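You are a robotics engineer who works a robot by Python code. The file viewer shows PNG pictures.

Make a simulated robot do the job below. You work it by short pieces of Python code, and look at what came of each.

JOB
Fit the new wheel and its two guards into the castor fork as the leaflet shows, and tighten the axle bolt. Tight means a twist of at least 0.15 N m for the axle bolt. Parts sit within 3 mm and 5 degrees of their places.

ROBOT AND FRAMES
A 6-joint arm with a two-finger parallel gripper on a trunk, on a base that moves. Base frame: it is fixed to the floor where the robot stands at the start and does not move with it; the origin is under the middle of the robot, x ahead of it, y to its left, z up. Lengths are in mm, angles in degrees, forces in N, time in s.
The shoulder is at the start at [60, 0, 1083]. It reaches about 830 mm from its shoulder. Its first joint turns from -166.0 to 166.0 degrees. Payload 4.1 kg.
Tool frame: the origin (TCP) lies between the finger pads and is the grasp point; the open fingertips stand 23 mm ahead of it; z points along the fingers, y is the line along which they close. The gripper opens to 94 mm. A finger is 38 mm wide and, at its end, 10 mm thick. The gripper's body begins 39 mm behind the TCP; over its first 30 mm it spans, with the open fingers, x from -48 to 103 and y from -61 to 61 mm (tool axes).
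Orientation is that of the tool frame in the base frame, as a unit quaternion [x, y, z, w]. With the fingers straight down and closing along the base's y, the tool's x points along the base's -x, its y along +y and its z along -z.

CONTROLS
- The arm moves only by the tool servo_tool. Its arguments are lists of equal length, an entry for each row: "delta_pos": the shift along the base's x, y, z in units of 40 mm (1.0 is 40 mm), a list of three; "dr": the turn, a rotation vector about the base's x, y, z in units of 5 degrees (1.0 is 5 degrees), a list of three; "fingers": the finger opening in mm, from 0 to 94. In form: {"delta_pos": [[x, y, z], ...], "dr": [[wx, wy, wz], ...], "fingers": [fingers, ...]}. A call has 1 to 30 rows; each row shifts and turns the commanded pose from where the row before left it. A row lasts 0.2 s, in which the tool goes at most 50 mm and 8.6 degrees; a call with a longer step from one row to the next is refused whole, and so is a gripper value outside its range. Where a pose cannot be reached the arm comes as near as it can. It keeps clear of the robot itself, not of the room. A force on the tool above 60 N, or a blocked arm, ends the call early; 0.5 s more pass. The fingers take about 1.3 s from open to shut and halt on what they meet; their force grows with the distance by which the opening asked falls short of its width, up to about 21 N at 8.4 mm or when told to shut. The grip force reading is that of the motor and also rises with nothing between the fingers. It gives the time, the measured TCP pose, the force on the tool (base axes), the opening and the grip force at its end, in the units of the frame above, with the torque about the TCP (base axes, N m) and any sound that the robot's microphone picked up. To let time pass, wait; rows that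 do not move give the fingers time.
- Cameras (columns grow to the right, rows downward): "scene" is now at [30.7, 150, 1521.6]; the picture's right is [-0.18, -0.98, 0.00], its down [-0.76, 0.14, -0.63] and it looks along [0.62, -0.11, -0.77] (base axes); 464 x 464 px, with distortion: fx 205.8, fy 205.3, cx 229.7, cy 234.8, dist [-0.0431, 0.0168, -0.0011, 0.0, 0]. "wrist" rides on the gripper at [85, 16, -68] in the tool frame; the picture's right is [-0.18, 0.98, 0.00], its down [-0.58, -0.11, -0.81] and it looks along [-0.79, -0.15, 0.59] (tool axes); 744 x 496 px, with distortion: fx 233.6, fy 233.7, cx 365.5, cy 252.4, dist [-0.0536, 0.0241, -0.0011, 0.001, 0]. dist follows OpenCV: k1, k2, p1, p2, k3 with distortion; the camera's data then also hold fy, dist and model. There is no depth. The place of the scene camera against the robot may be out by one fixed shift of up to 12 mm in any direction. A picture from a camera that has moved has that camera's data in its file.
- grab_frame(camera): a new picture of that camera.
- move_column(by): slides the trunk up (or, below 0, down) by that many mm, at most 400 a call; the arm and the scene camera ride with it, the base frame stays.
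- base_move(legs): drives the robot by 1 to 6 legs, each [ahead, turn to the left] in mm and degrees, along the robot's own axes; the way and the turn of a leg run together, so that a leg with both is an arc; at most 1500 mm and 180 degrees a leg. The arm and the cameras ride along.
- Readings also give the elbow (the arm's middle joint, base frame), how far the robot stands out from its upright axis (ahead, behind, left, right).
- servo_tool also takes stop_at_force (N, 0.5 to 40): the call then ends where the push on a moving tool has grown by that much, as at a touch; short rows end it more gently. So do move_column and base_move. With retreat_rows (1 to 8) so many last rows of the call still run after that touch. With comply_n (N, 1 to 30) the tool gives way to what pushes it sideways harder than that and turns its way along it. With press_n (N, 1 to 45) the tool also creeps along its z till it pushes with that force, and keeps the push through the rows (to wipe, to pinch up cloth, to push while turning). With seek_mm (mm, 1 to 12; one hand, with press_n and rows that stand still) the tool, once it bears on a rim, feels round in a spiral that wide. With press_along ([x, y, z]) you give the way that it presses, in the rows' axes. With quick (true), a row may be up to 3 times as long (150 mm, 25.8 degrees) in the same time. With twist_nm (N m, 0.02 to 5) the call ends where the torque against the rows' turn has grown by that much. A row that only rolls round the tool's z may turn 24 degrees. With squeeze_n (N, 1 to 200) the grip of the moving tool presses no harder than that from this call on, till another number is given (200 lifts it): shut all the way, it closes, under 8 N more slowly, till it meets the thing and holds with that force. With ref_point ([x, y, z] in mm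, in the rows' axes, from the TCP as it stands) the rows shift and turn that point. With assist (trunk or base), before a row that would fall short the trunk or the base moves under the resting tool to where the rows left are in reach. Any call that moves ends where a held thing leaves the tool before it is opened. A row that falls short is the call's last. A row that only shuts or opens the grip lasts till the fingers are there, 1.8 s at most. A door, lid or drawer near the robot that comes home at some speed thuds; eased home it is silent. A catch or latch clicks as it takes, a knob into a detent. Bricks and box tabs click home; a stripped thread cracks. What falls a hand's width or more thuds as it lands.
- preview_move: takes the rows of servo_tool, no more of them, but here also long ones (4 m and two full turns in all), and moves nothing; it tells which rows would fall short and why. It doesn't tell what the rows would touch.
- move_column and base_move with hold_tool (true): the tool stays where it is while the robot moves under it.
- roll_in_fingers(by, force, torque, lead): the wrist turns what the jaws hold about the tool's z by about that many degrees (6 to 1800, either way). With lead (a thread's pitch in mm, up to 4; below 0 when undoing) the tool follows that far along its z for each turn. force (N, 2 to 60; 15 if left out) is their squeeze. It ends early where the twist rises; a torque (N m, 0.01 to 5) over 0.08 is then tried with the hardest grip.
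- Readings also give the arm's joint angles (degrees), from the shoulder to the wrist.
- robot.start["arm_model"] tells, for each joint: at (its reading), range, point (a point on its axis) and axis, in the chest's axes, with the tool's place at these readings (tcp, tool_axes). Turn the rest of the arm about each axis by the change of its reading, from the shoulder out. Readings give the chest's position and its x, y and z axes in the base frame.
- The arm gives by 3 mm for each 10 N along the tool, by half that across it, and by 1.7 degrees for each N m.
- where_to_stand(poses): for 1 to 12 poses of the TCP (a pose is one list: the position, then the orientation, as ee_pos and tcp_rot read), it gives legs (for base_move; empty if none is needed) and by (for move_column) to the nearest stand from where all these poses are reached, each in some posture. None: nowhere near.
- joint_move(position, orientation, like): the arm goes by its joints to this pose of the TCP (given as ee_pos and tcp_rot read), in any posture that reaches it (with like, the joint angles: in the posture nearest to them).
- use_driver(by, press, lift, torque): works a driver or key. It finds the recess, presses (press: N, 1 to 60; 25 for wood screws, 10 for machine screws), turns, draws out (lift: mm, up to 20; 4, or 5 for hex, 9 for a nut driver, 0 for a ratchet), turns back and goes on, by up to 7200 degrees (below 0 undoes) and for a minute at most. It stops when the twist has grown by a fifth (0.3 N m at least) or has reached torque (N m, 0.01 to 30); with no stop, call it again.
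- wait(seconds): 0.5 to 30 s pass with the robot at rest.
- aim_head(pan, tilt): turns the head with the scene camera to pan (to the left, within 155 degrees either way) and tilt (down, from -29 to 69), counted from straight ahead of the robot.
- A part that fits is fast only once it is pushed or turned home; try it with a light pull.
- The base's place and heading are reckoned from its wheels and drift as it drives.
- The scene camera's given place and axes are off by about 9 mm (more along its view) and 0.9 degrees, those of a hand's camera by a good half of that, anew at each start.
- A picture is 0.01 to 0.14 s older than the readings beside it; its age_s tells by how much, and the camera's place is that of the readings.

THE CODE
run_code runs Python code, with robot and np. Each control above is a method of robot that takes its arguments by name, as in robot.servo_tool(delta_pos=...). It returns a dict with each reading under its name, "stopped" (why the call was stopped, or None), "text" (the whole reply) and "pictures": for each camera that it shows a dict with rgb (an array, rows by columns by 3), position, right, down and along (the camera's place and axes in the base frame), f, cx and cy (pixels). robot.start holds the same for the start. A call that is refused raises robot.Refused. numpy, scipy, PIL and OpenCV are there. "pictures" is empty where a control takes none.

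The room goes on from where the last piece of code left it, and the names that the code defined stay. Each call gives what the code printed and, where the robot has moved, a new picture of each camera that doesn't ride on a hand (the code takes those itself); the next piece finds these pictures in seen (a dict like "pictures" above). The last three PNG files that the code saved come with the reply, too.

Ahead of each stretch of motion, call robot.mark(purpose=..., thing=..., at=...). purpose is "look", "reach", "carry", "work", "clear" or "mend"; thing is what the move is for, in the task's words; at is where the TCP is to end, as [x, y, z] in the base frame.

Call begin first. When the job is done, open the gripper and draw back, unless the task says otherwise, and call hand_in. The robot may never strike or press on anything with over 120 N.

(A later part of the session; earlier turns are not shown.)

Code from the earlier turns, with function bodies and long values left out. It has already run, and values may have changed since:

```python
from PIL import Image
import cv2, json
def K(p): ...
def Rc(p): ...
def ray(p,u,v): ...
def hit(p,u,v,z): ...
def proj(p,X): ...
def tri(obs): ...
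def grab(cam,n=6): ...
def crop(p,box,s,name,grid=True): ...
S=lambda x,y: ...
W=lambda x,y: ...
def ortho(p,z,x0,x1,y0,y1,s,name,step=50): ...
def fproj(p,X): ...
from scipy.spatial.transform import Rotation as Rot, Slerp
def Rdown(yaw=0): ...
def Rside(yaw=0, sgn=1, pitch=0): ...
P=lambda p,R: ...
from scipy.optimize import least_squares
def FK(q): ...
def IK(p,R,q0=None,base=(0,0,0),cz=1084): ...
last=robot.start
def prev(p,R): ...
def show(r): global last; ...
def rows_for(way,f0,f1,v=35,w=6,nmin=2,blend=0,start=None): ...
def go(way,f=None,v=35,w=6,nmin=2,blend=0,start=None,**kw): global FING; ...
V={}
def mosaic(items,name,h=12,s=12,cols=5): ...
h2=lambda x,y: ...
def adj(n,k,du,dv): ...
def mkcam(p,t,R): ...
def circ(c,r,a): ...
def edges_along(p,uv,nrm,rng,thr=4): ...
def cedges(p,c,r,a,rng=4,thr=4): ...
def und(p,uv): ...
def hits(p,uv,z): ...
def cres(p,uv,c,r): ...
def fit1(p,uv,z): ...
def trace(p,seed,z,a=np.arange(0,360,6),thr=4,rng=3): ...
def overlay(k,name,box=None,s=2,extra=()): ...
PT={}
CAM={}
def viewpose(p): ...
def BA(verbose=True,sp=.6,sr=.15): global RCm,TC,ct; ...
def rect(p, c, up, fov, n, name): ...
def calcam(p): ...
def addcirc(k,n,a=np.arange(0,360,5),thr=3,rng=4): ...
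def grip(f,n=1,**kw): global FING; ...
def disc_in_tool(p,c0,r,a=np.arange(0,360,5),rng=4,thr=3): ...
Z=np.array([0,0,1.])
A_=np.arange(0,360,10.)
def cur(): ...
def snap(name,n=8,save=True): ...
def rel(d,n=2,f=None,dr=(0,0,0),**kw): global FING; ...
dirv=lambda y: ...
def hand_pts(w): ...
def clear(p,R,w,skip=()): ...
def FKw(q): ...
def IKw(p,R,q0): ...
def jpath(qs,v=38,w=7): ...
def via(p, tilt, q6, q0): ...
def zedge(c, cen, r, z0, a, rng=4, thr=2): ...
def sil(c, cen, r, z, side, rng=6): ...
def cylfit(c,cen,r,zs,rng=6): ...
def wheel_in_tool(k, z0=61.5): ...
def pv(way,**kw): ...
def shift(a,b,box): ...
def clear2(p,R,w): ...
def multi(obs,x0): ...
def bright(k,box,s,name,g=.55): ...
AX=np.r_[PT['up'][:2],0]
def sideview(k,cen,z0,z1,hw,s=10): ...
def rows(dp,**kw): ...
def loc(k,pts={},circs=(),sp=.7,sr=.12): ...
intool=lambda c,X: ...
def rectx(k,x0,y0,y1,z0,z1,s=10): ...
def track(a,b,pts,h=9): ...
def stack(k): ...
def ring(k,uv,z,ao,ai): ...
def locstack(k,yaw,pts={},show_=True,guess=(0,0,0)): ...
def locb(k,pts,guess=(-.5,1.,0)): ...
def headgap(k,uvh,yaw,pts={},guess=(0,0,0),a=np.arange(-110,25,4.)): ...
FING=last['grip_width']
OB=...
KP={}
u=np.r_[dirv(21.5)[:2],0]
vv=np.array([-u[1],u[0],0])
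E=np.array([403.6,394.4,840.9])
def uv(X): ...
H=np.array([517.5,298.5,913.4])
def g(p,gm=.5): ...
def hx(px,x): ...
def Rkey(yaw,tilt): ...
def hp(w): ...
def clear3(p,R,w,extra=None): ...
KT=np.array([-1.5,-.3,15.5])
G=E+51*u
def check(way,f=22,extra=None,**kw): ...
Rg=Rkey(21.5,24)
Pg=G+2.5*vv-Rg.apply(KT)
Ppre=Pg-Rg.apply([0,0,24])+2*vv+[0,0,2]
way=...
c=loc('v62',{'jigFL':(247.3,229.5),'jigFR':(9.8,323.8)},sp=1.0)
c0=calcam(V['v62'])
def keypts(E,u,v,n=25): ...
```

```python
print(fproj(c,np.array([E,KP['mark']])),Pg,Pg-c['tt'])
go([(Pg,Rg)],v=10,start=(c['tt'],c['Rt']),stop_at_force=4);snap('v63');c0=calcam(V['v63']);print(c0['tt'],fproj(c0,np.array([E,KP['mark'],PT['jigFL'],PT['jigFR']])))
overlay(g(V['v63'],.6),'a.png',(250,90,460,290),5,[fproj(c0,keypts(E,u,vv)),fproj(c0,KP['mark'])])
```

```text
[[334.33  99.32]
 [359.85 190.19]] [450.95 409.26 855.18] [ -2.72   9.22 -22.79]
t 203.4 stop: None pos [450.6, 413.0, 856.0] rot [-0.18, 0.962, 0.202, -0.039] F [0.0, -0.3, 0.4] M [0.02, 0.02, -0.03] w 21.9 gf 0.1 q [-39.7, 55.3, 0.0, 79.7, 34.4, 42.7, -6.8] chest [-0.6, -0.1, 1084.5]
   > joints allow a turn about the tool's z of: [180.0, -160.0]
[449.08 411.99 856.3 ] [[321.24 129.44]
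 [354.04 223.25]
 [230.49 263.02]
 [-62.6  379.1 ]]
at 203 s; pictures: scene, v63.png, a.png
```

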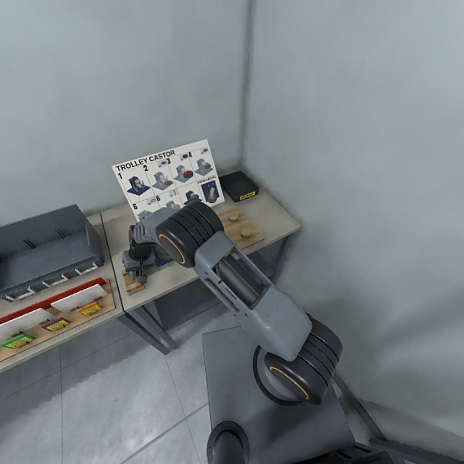

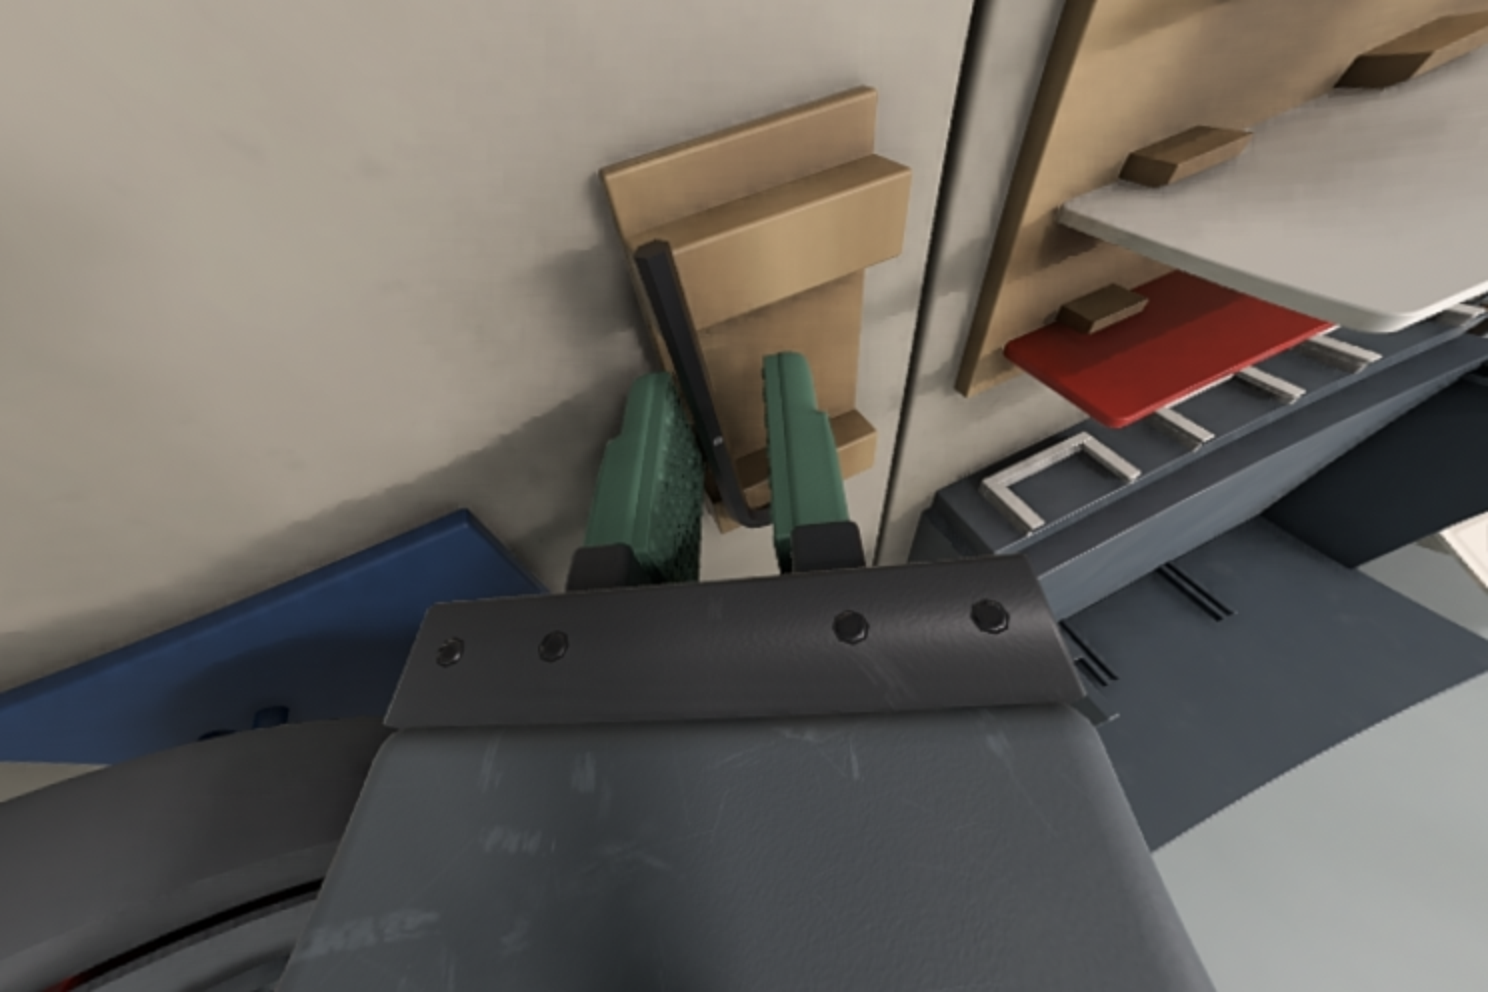

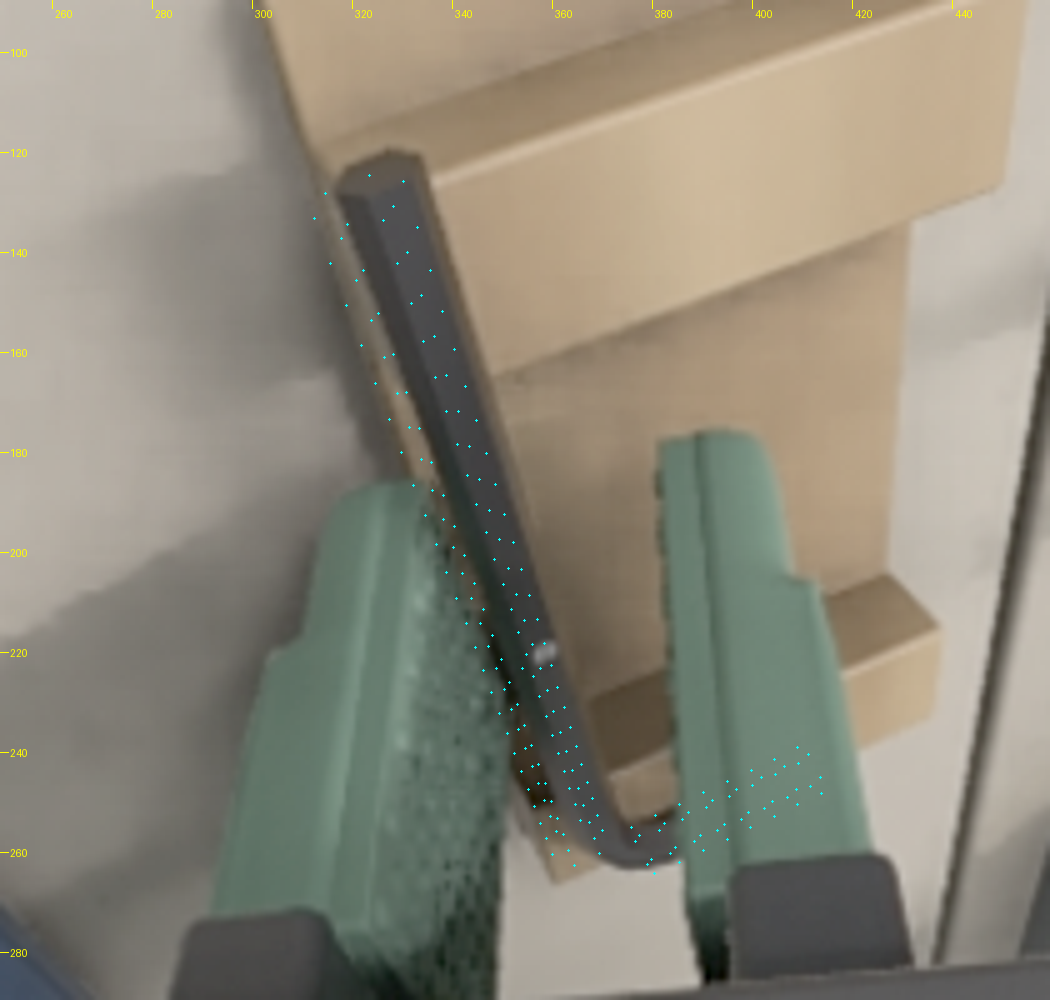

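```python
PT['kE']=E.copy()-[0,0,.5];PT['kM']=KP['mark'].copy()
c=loc('v63',{'kE':(325.7,124),'kM':(358.3,219.7),'jigFL':(234.5,258.5)},sp=1.3);print(intool(c,E),intool(c,G),intool(c,E+90*u),intool(c,E+90*u+33*vv))
GRASP=(np.array(last['ee_pos']),Rot.from_quat(last['tcp_rot']),np.array(last['joint angles']))
grip(0);snap('v64');bright('v64',(250,90,460,290),5,'a.png',.6)
```

```text
loc v63 [450.42 409.73 857.42] +- [0.19 0.14 0.32] cost 6.8
[49.11 -4.24 16.45] [-1.89 -3.94 16.3 ] [-40.89  -3.71  16.18] [-40.74  26.53  29.39]
t 204.4 stop: None pos [450.5, 413.1, 855.9] rot [-0.18, 0.962, 0.202, -0.039] F [0.4, -0.2, 1.1] M [0.04, 0.01, 0.02] w 5.6 gf 20.6 q [-39.7, 55.3, 0.0, 79.7, 34.4, 42.7, -6.8] chest [-0.6, -0.2, 1084.5]
   > mean force: [-0.11, -0.31, -0.06]
   > joints allow a turn about the tool's z of: [180.0, -160.0]
at 204 s; pictures: scene, v64.png, a.png
```

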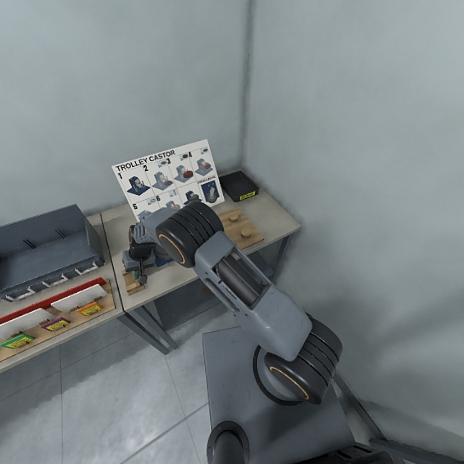

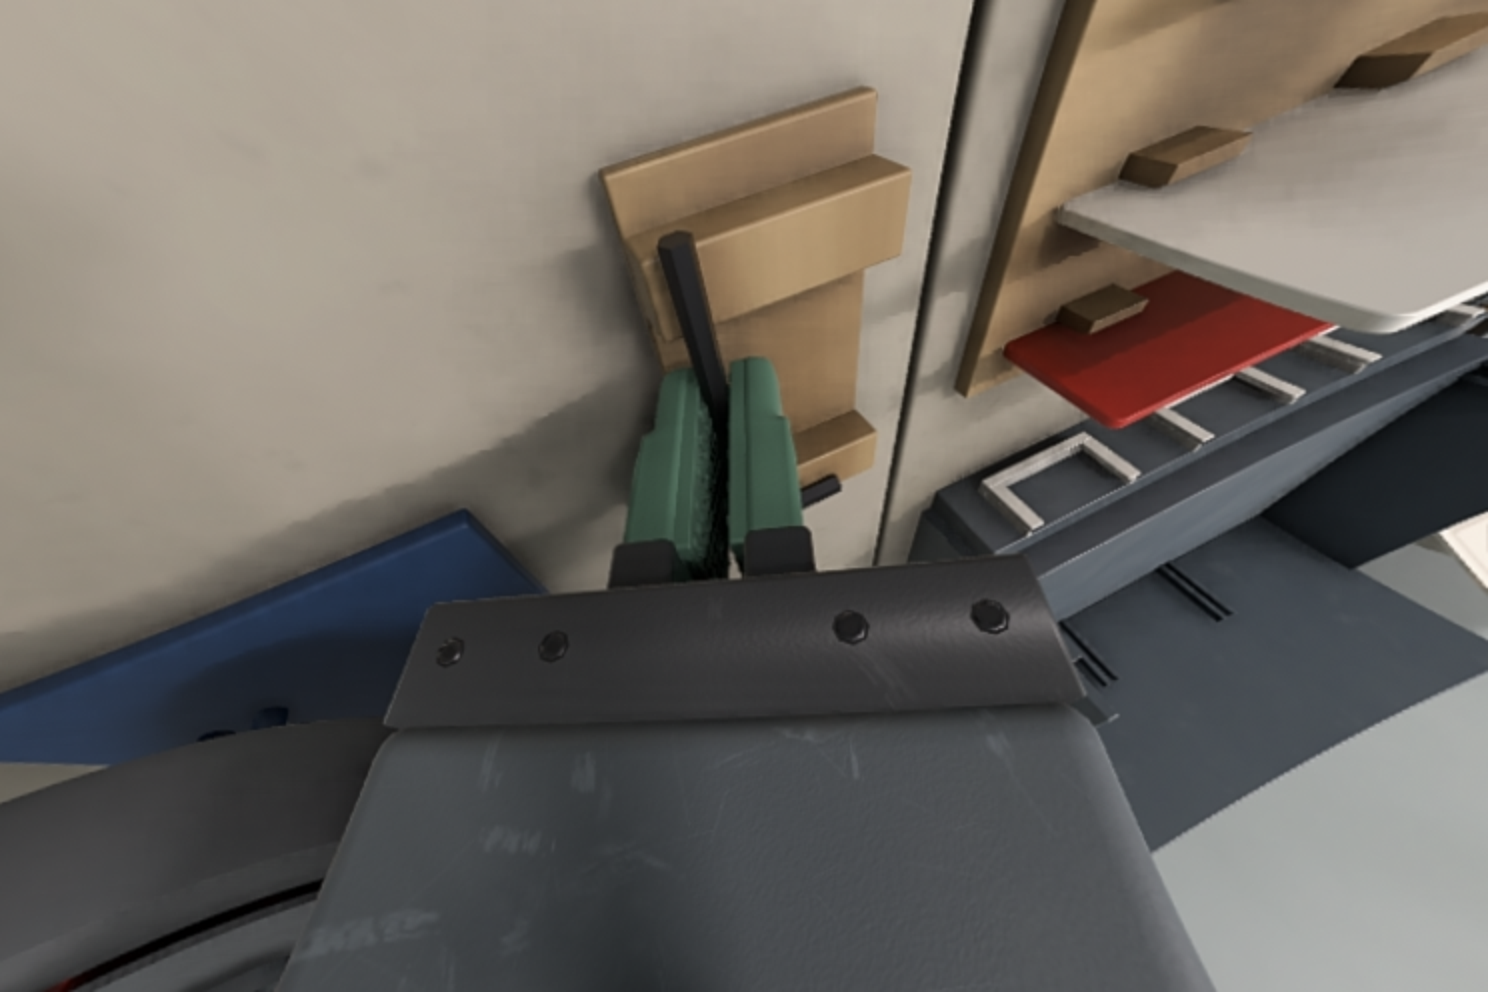

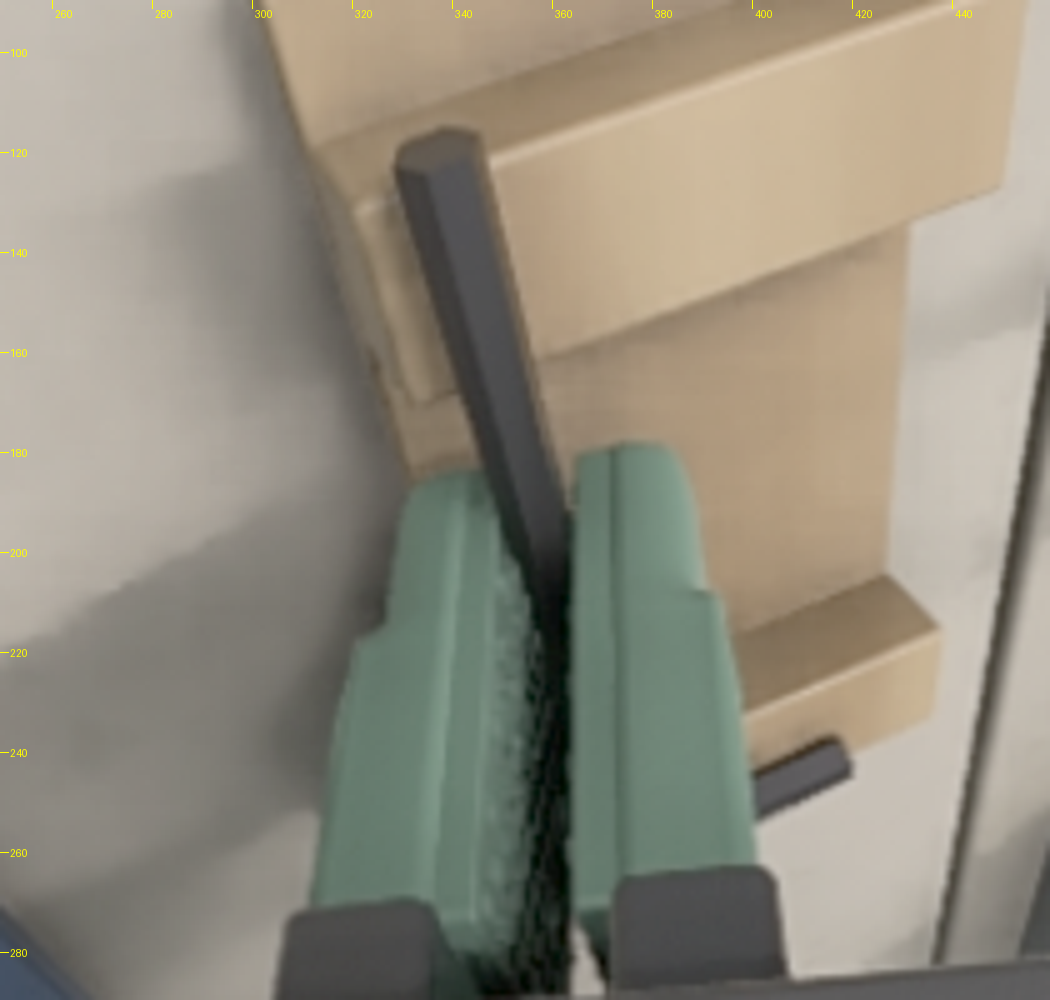

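```python
c=CAM['v63'];c4=dict(c);c4['rgb']=V['v64']['rgb'];CAM['v64']=c4
E4=hit(c4,337.2,119.6,840.4);T4=hit(c4,417.6,241.2,840.6);print(uv(E4),uv(T4),intool(c4,E4),intool(c4,T4))
print([uv(hit(c,*px,840.6)) for px in [(384.5,256.6)]],uv(hit(c4,402,248,840.6)),uv(hit(CAM['v62'],382.5,229.6,840.6)))
overlay(g(V['v63'],.6),'a.png',(335,200,440,275),10,[fproj(c,keypts(E-[0,0,.4],u,vv))])
overlay(g(V['v64'],.6),'b.png',(390,220,440,265),20,[fproj(c,keypts(E4,u,vv))])
def keyT(roll=63,z=18,x=-41):return keypts(np.array([x+90,-.3,z]),np.array([-1.,0,0]),np.array([0,np.sin(np.radians(roll)),np.cos(np.radians(roll))]),8)
TIP=intool(c4,T4);Rf=Rkey(65.5,-63);pf=H+[0,0,10]-Rf.apply(TIP);p0,R0=cur()
S=Slerp([0,1],Rot.concatenate([R0,Rf]))
way=[(p0+[0,0,28],S(.02)),([455,385,945],S(.25)),([475,310,975],S(.7)),(pf,Rf)]
check(way,f=6,extra=keyT(),w=6.5,blend=2)
```

```text
[  0.    4.4 840.4] [ 93.1  35.9 840.6] [49.11 -0.44 18.65] [-43.86  29.08  30.81]
[array([ 92.6,  10.4, 840.6])] [ 92.4  23.8 840.6] [ 90.8   9.8 840.6]
18 [('wheel', 16.5), ('wheel', 21.8), ('wheel', 35.5), ('wheel', 54.2), ('wheel', 50.3), ('wheel', 44.7), ('wheel', 40.6), ('wheel', 39.5), ('wheel', 41.6), ('wheel', 42.0), ('wheel', 39.5), ('wheel', 37.0), ('guard', 33.9), ('leg', 28.6), ('head', 18.0), ('head', 11.7), ('head', 10.1), ('head', 9.0)]
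every row is in reach
at 204 s; pictures: scene, a.png, b.png
```

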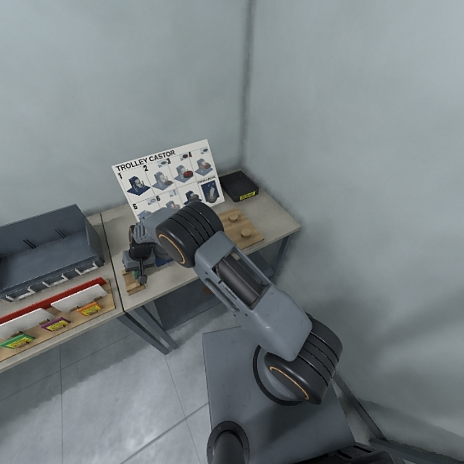

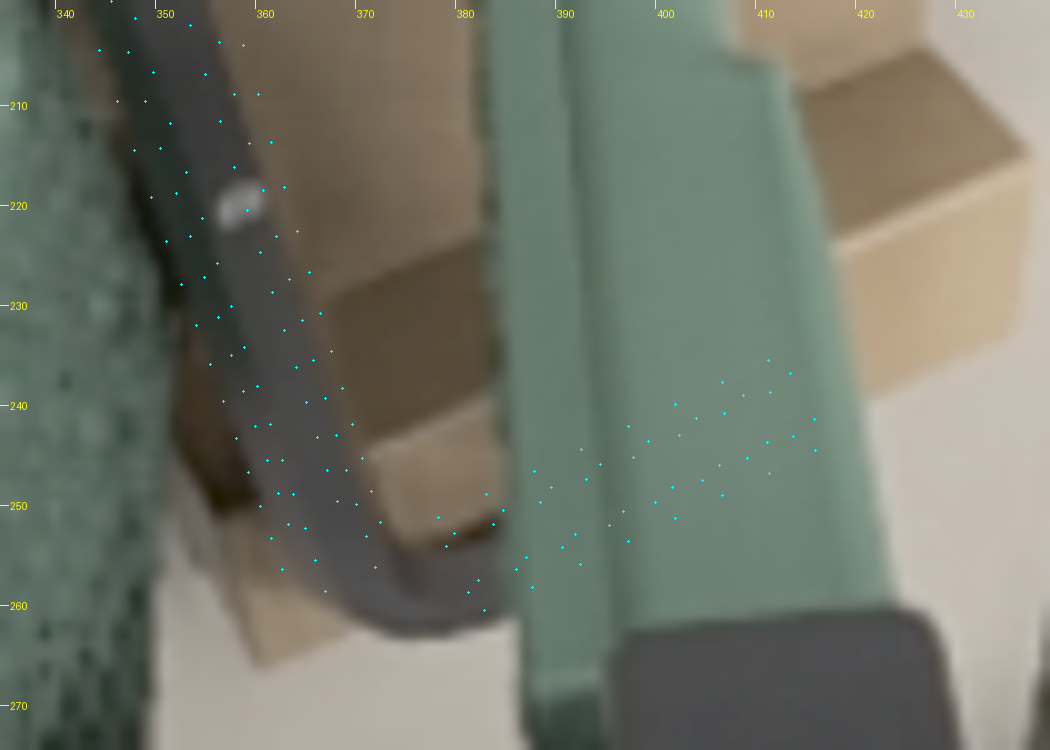

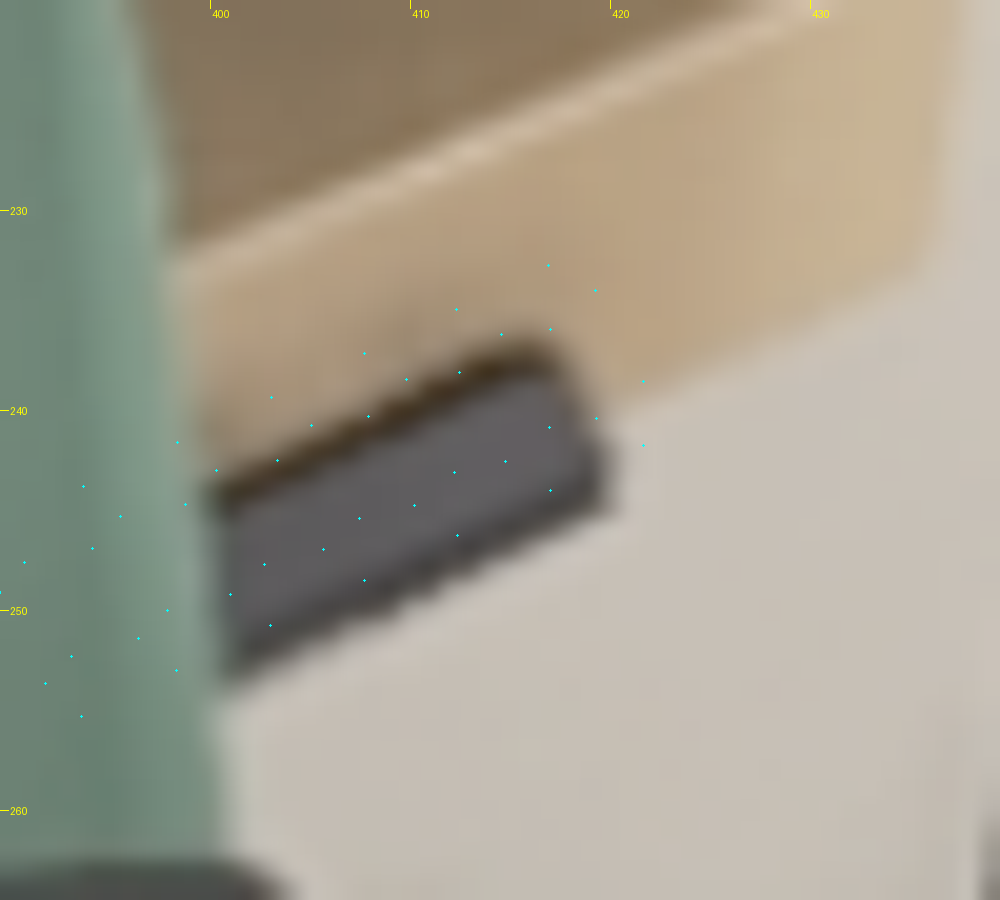

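```python
TIP=np.array([-42.5,29,31.]);pf=H+[0,0,12]-Rf.apply(TIP);way[-1]=(pf,Rf)
robot.mark(purpose='carry',thing='hex key to the axle bolt',at=(pf-[0,0,14]).tolist())
go(way,w=6.5,blend=2);snap('v65',16);c0=calcam(V['v65']);print(c0['tt'],pf,fproj(c0,H));bright('v65',(385,190,485,280),10,'a.png',.6)
```

```text
t 208.3 stop: None pos [487.7, 265.4, 965.6] rot [-0.465, 0.717, -0.437, 0.282] F [-0.1, -0.4, 0.0] M [-0.02, 0.01, 0.02] w 5.6 gf 20.8 q [-49.2, 37.6, 0.0, 109.1, -87.4, 58.4, 51.7] chest [-0.7, -0.3, 1084.5]
   > joints allow a turn about the tool's z of: [120.0, -220.0]
[488.64 262.62 965.25] [486.72 265.82 965.31] [[433.8  236.38]]
at 208 s; pictures: scene, v65.png, a.png
```

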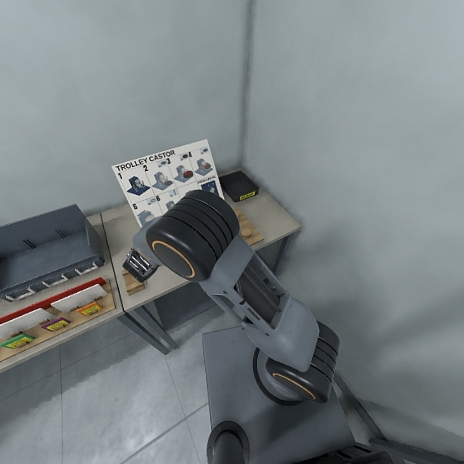

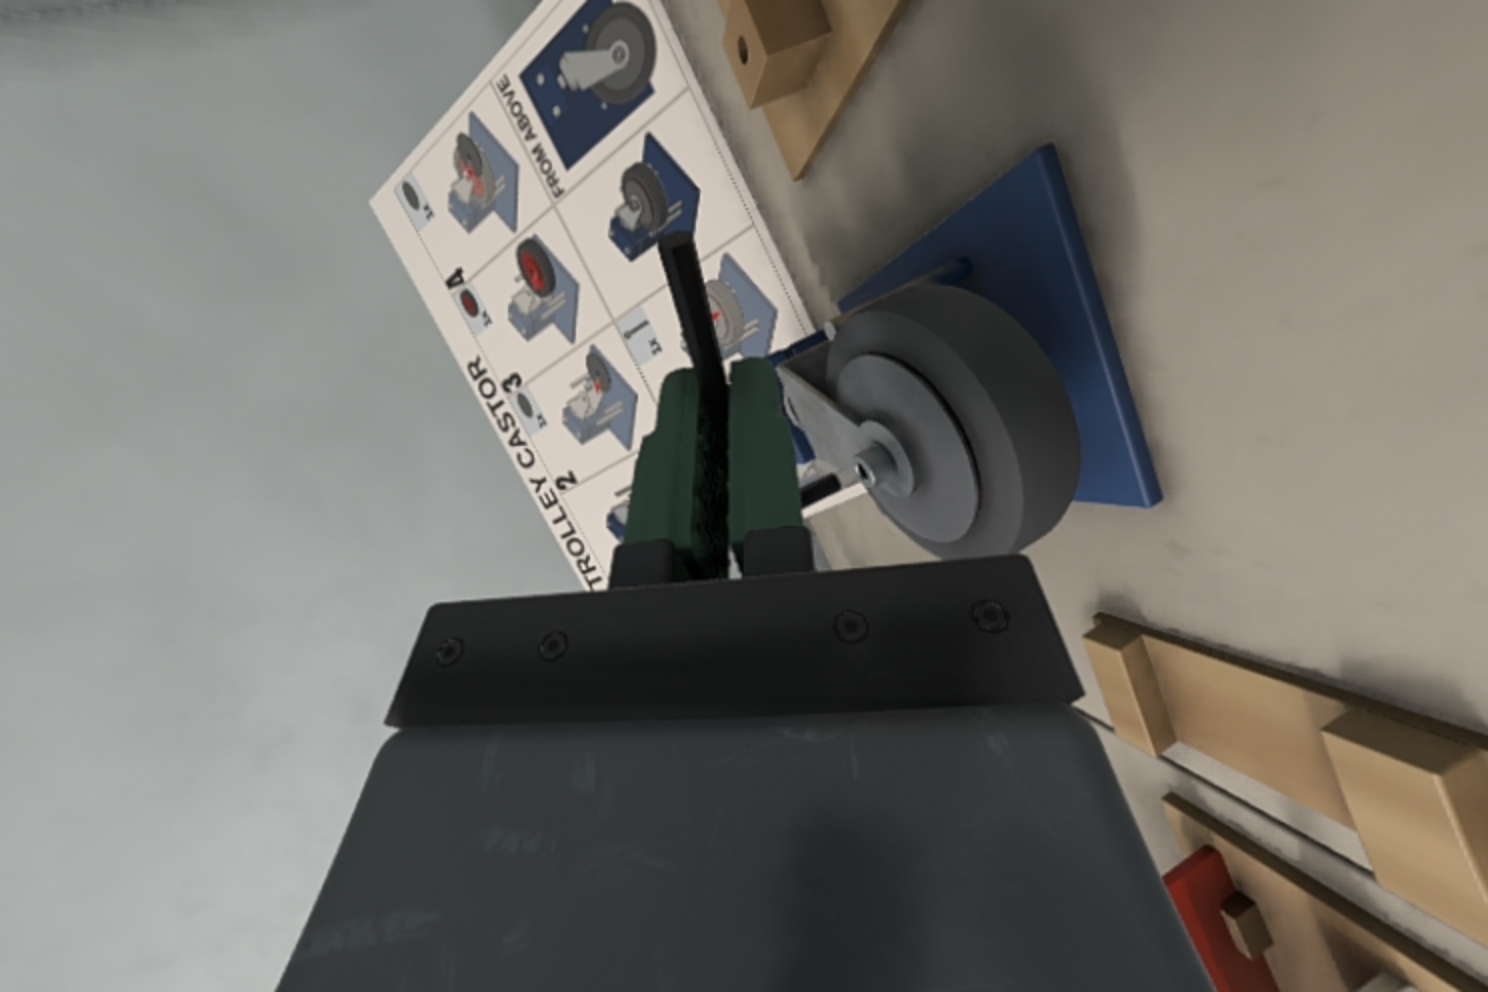

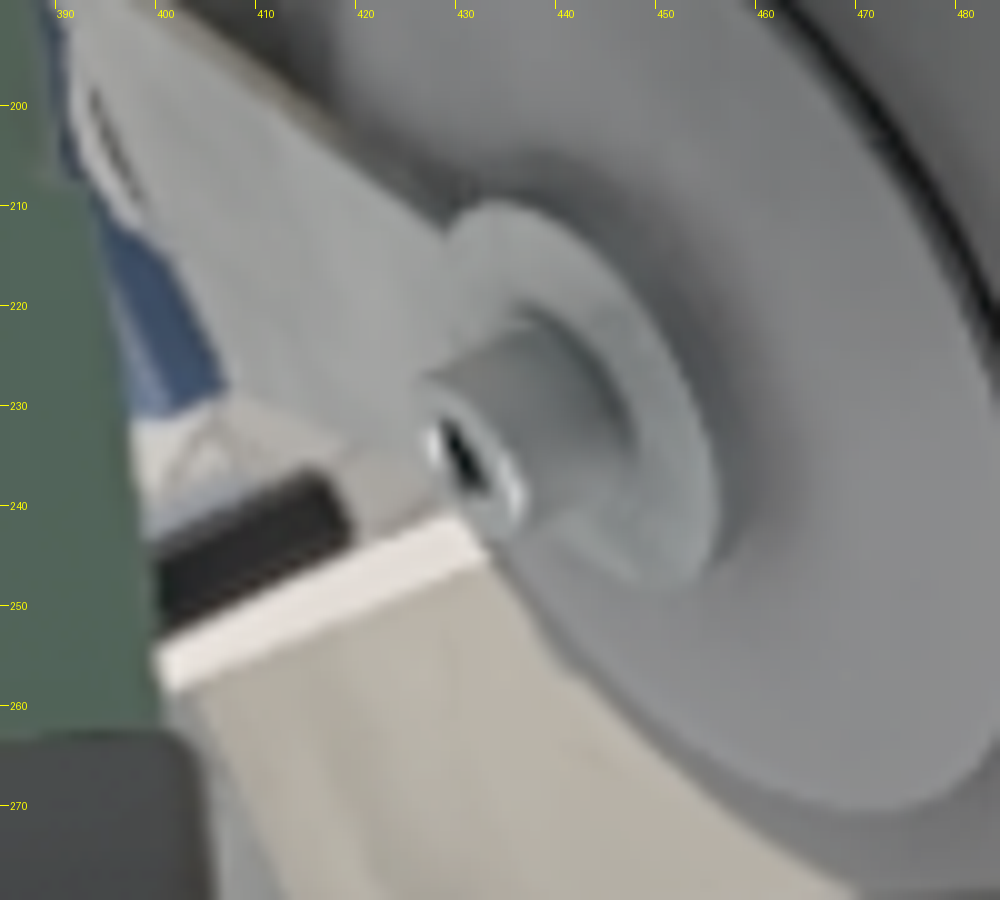

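```python
p=V['v65'];mosaic([(g(p,.7),*uvv) for uvv in [(518,75),(573,253),(397,89),(415,166.5),(431,235.3),(417.3,240.4)]],'a.png',h=12,s=16,cols=3)
print(fproj(c0,np.array([PT[n] for n in('jigFR','jigFL','trayFL','tallR')])))
```

```text
[[  523.42    74.64]
 [  579.06   253.96]
 [ 5019.62 -8731.03]
 [  418.8    164.29]]
at 208 s; pictures: a.png
```

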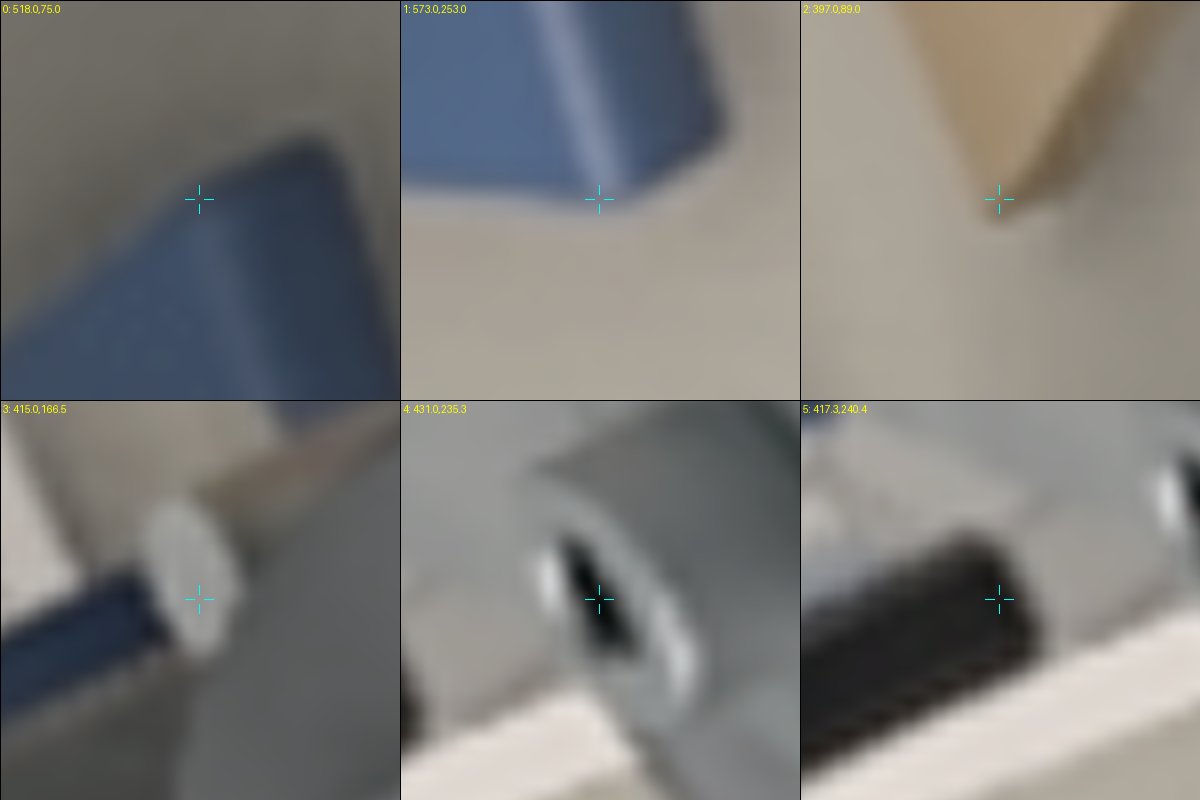

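```python
pts={'jigFR':(518,74),'jigFL':(573.8,253.5),'tallR':(414.5,165.1)}
c=loc('v65',pts,sp=3,sr=.3)
eg=trace(c,fproj(c,circ(PT['gd'],36,A_)),898.6,a=np.arange(90,330,4.),thr=1.,rng=3)
c=loc('v65',pts,[(PT['gd'],36,eg)],sp=3,sr=.3)
print('rot',(c['Rt']*Rf.inv()).as_rotvec(degrees=True),'H px',fproj(c,H),'H in tool',intool(c,H),hit(c,430.3,235.6,913.4))
ct=mkcam(V['v65'],TC,RCm)
def hx(px,x):
    d=ray(ct,*px);return TC+d*(x-TC[0])/d[0]
for x in(-41,-42.5,-44):
    t=hx((416.3,240.9),x);t2=hx((402,247.6),x);print(x,t,np.hypot(t[1]+.3,t[2]-18.3),np.degrees(np.arctan2(t[1]+.3,t[2]-18.3)),np.degrees(np.arctan2(*(t-t2)[1:])),c['tt']+c['Rt'].apply(t)-H)
overlay(g(V['v65'],.6),'a.png',(395,200,465,260),16,[fproj(c,circ(H,6.5,A_)),fproj(c,circ(H,3.6,A_)),fproj(c,circ(H-8*Z,6.5,A_)),fproj(c,circ(PT['up'],15,A_))])
```

```text
loc v65 [487.71 263.1  962.27] +- [0.76 0.54 0.4 ] cost 4.3
  circle [515.81 297.01 898.6 ] 35.31 59 0.2
loc v65 [487.58 262.76 963.69] +- [0.25 0.22 0.15] cost 16.7
rot [0.19 0.78 0.54] H px [[430.42 236.19]] H in tool [-44.93  38.41  34.74] [517.46 297.99 913.4 ]
-41 [-41.    27.99  28.98] 30.24086998223713 69.3239969940686 66.87724507671982 [-1.81 -3.47 11.91]
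-42.5 [-42.5   28.12  30.14] 30.78972234414111 67.38857329968052 66.87724507671982 [-0.32 -2.49 11.25]
-44 [-44.    28.25  31.3 ] 31.37245535034806 65.52298430330676 66.87724507671979 [ 1.17 -1.52 10.59]
at 208 s; pictures: a.png
```

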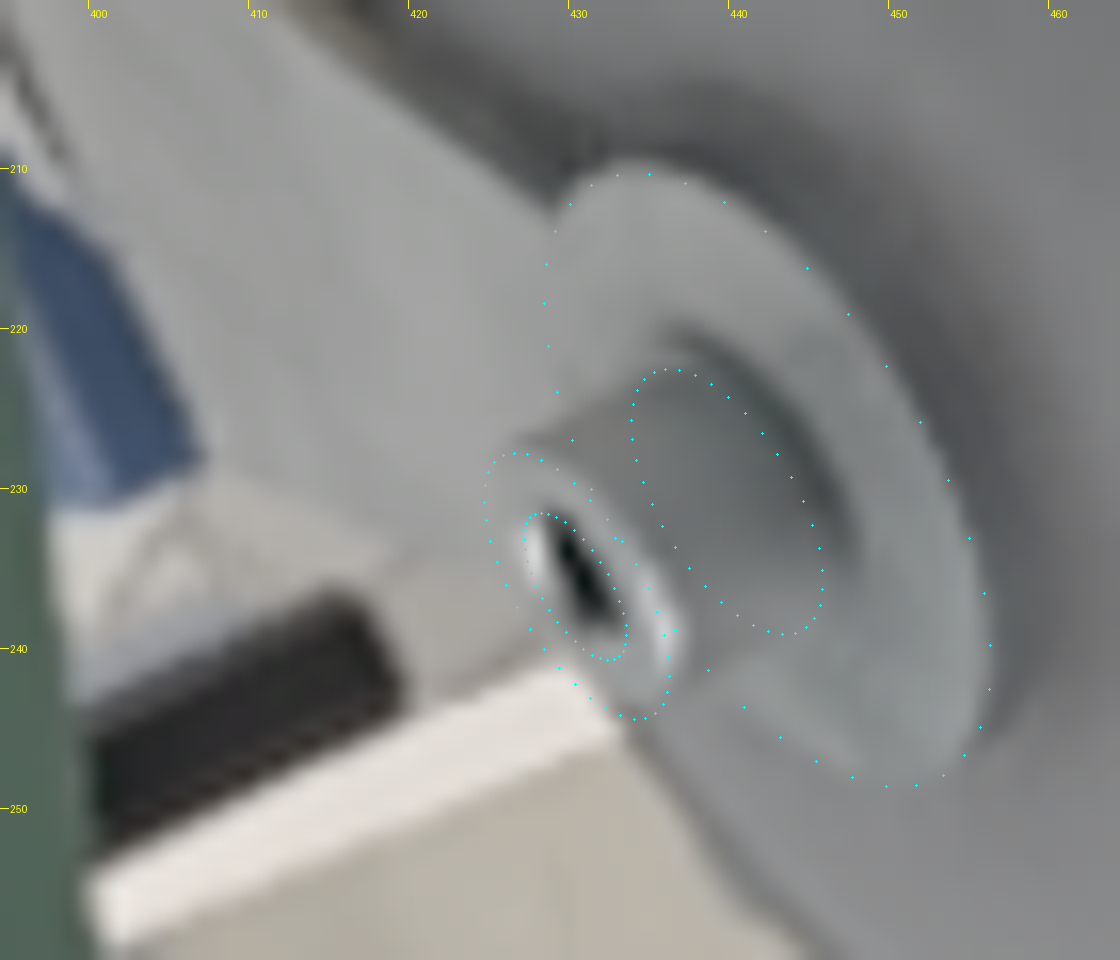

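```python
TIP=hx((416.3,240.9),-43.5);Rf=Rkey(66,-66);Ha=np.array([517.3,298.1,913.4]);pf=Ha-Rf.apply(TIP)
R1=rows_for([(pf+3*Z,Rf)],0,0,v=5,w=2,start=(c['tt'],c['Rt']))
n=9
R1['delta_pos']+=[[0,0,-.8/40]]*n;R1['dr']+=[[0,0,0]]*n;R1['fingers']+=[0.]*n
show(robot.servo_tool(**R1,stop_at_force=2.5));snap('v66',16);print(calcam(V['v66'])['tt']-calcam(V['v65'])['tt'],pf-c['tt']);bright('v66',(390,205,460,265),16,'a.png',.6)
```

```text
t 210.9 stop: stopped in row 10: the force on the tool changed by as much as was asked; the commanded pose now lies on the row's line, as far along as the tool got pos [484.8, 267.9, 953.4] rot [-0.454, 0.703, -0.46, 0.298] F [0.9, 0.3, 0.7] M [-0.01, -0.04, 0.03] w 5.6 gf 20.9 q [-50.4, 40.6, 0.0, 108.8, -90.3, 62.1, 56.2] chest [-0.7, -0.2, 1084.5]
   > joints allow a turn about the tool's z of: [110.0, -220.0]
   > stopped in row 10: the force on the tool changed by as much as was asked; the commanded pose now lies on the row's line, as far along as the tool got
[ -4.1    3.44 -11.55] [ -3.29   2.42 -11.95]
at 211 s; pictures: scene, v66.png, a.png
```

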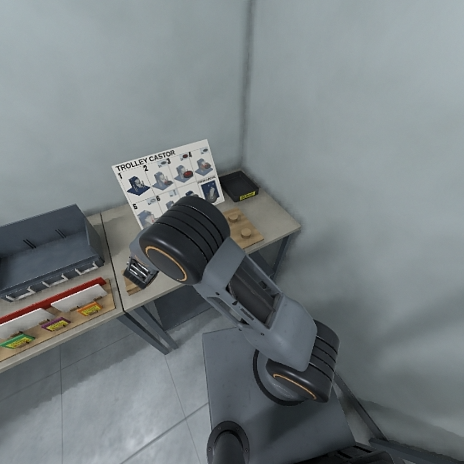

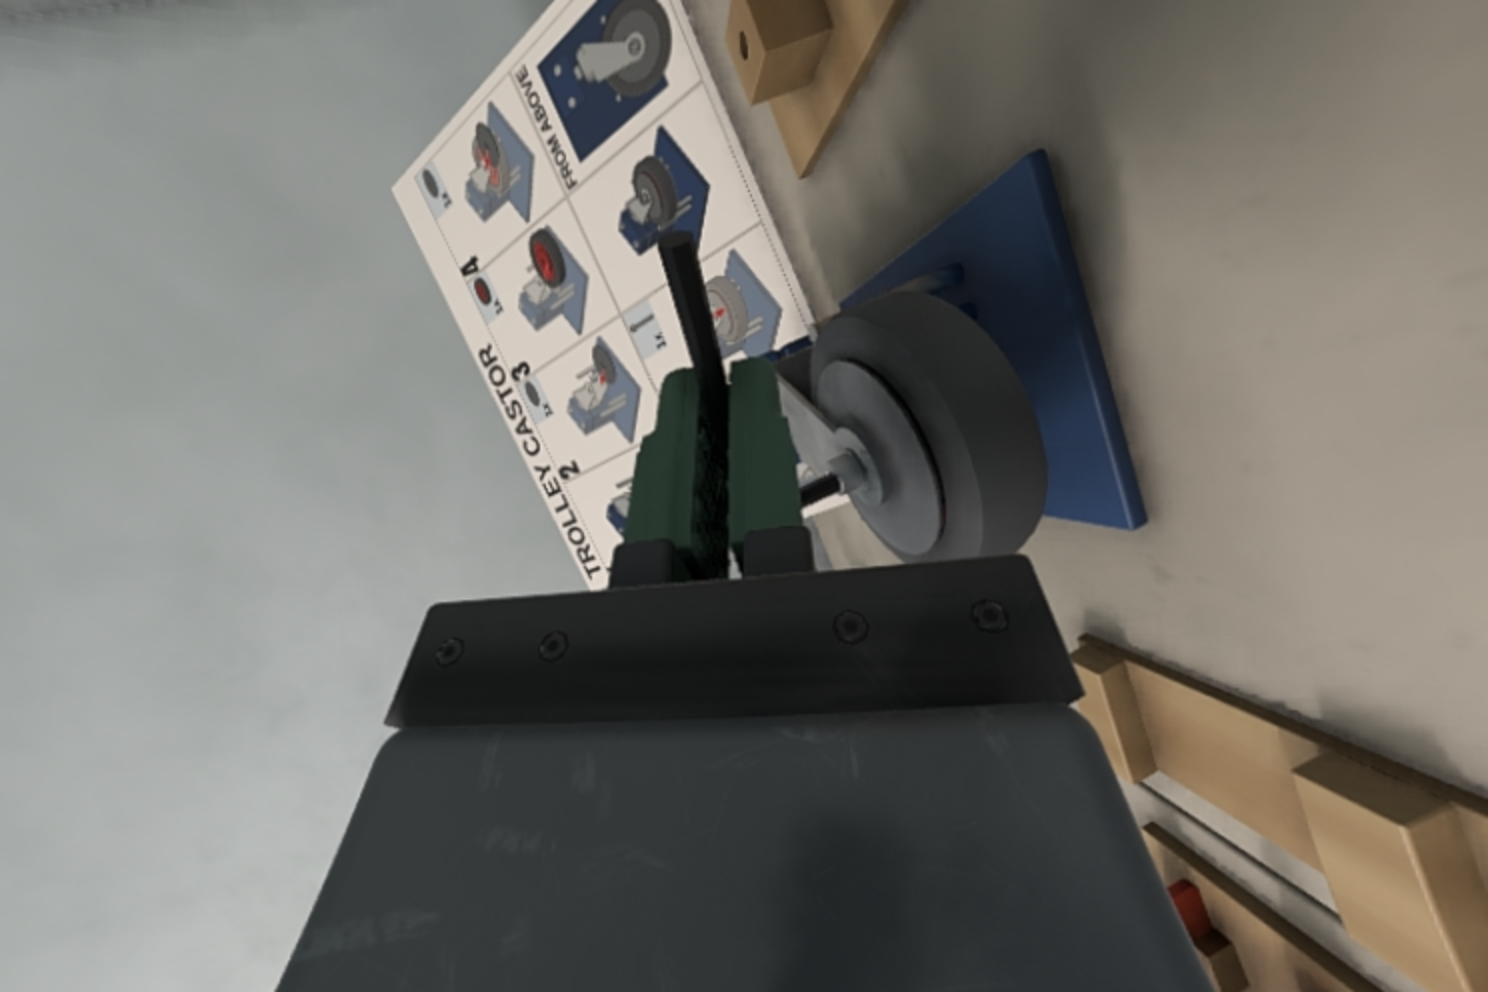

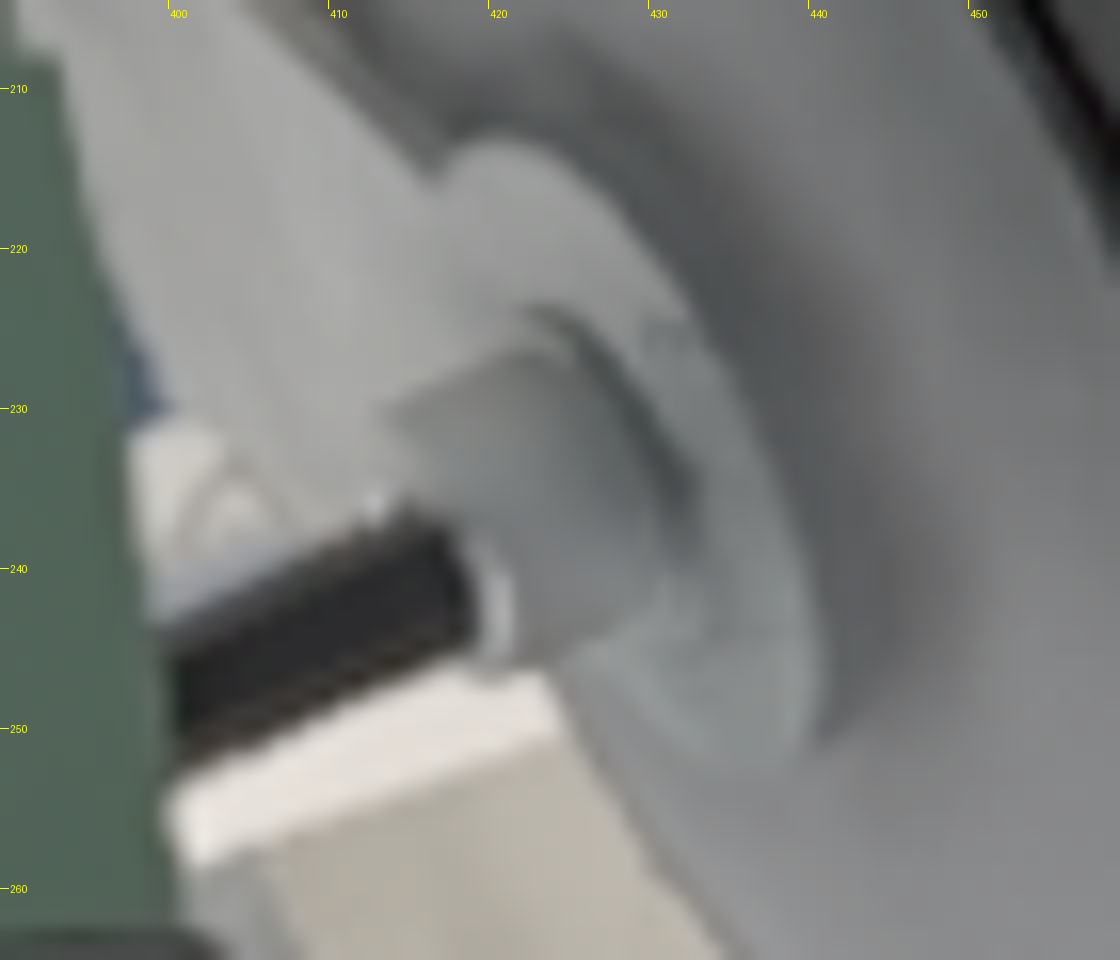

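```python
def lock(k,prev):
    a=calcam(V[prev]);b=calcam(V[k]);cp=CAM[prev];tt=b['tt']+cp['tt']-a['tt'];Rt=cp['Rt']*a['Rt'].inv()*b['Rt'];c=mkcam(V[k],tt+Rt.apply(TC),Rt*RCm)
    sets=[(PT['gd'],36,np.arange(130,335,4.)),(PT['up'],15,np.arange(180,345,6.))]
    def cam(x):
        c=mkcam(V[k],tt+x+Rt.apply(TC),Rt*RCm);c['tt']=tt+x;c['Rt']=Rt;return c
    x=np.zeros(3)
    for rg in(3,2):
        es=[cedges(cam(x),cen,r,an,rg,1.) for cen,r,an in sets]
        x=least_squares(lambda x:np.concatenate([x/1.]+[cres(cam(x),e,cen,r)/.4 for e,(cen,r,an) in zip(es,sets)]),x,loss='soft_l1').x
    CAM[k]=cam(x);print('lock',k,x,CAM[k]['tt'],'H px',fproj(CAM[k],H),'tip-H',CAM[k]['tt']+Rt.apply(TIP)-H);return CAM[k]
def side(c,cen=H,z0=-14,z1=16,hw=17,s=20):
    from PIL import ImageDraw
    d=(cen-c['position']);d[2]=0;d/=np.linalg.norm(d);r=np.array([d[1],-d[0],0])
    zz=np.arange(z1,z0,-1/s);hh=np.arange(-hw,hw,1/s);P_=cen+hh[None,:,None]*r+zz[:,None,None]*Z
    q=fproj(c,P_.reshape(-1,3)).reshape(len(zz),len(hh),2).astype(np.float32)
    A=(255*(cv2.remap(c['rgb'],q[...,0],q[...,1],cv2.INTER_CUBIC)/255.)**.6);A=np.clip((A-20)*1.35,0,255).astype(np.uint8);im=Image.fromarray(A);dr=ImageDraw.Draw(im)
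    for z in range(z0,z1):
        dr.line([0,(z1-z)*s,12 if z%5==0 else 5,(z1-z)*s],fill='yellow');dr.point([hw*s,(z1-z)*s],fill='yellow')
        if z%5==0:dr.text((14,(z1-z)*s-5),str(z),fill='yellow');dr.line([hw*s-4,(z1-z)*s,hw*s+4,(z1-z)*s],fill='yellow')
    for h in range(-hw,hw):dr.point([(hw+h)*s,z1*s],fill='yellow')
    print('d',d,'r',r,'elev',np.degrees(np.arcsin((c['position'][2]-cen[2])/np.linalg.norm(cen-c['position']))));return np.array(im)
c=lock('v66','v65');Image.fromarray(np.hstack([side(CAM['v65']),side(c)])).save('a.png')
```

```text
lock v66 [-0.01 -0.26  0.22] [483.48 265.94 952.36] H px [[416.06 239.53]] tip-H [-1.13  0.38  0.53]
d [0.83 0.56 0.  ] r [ 0.56 -0.83  0.  ] elev 23.702960896770065
d [0.85 0.53 0.  ] r [ 0.53 -0.85  0.  ] elev 18.319844413790335
at 211 s; pictures: a.png
```

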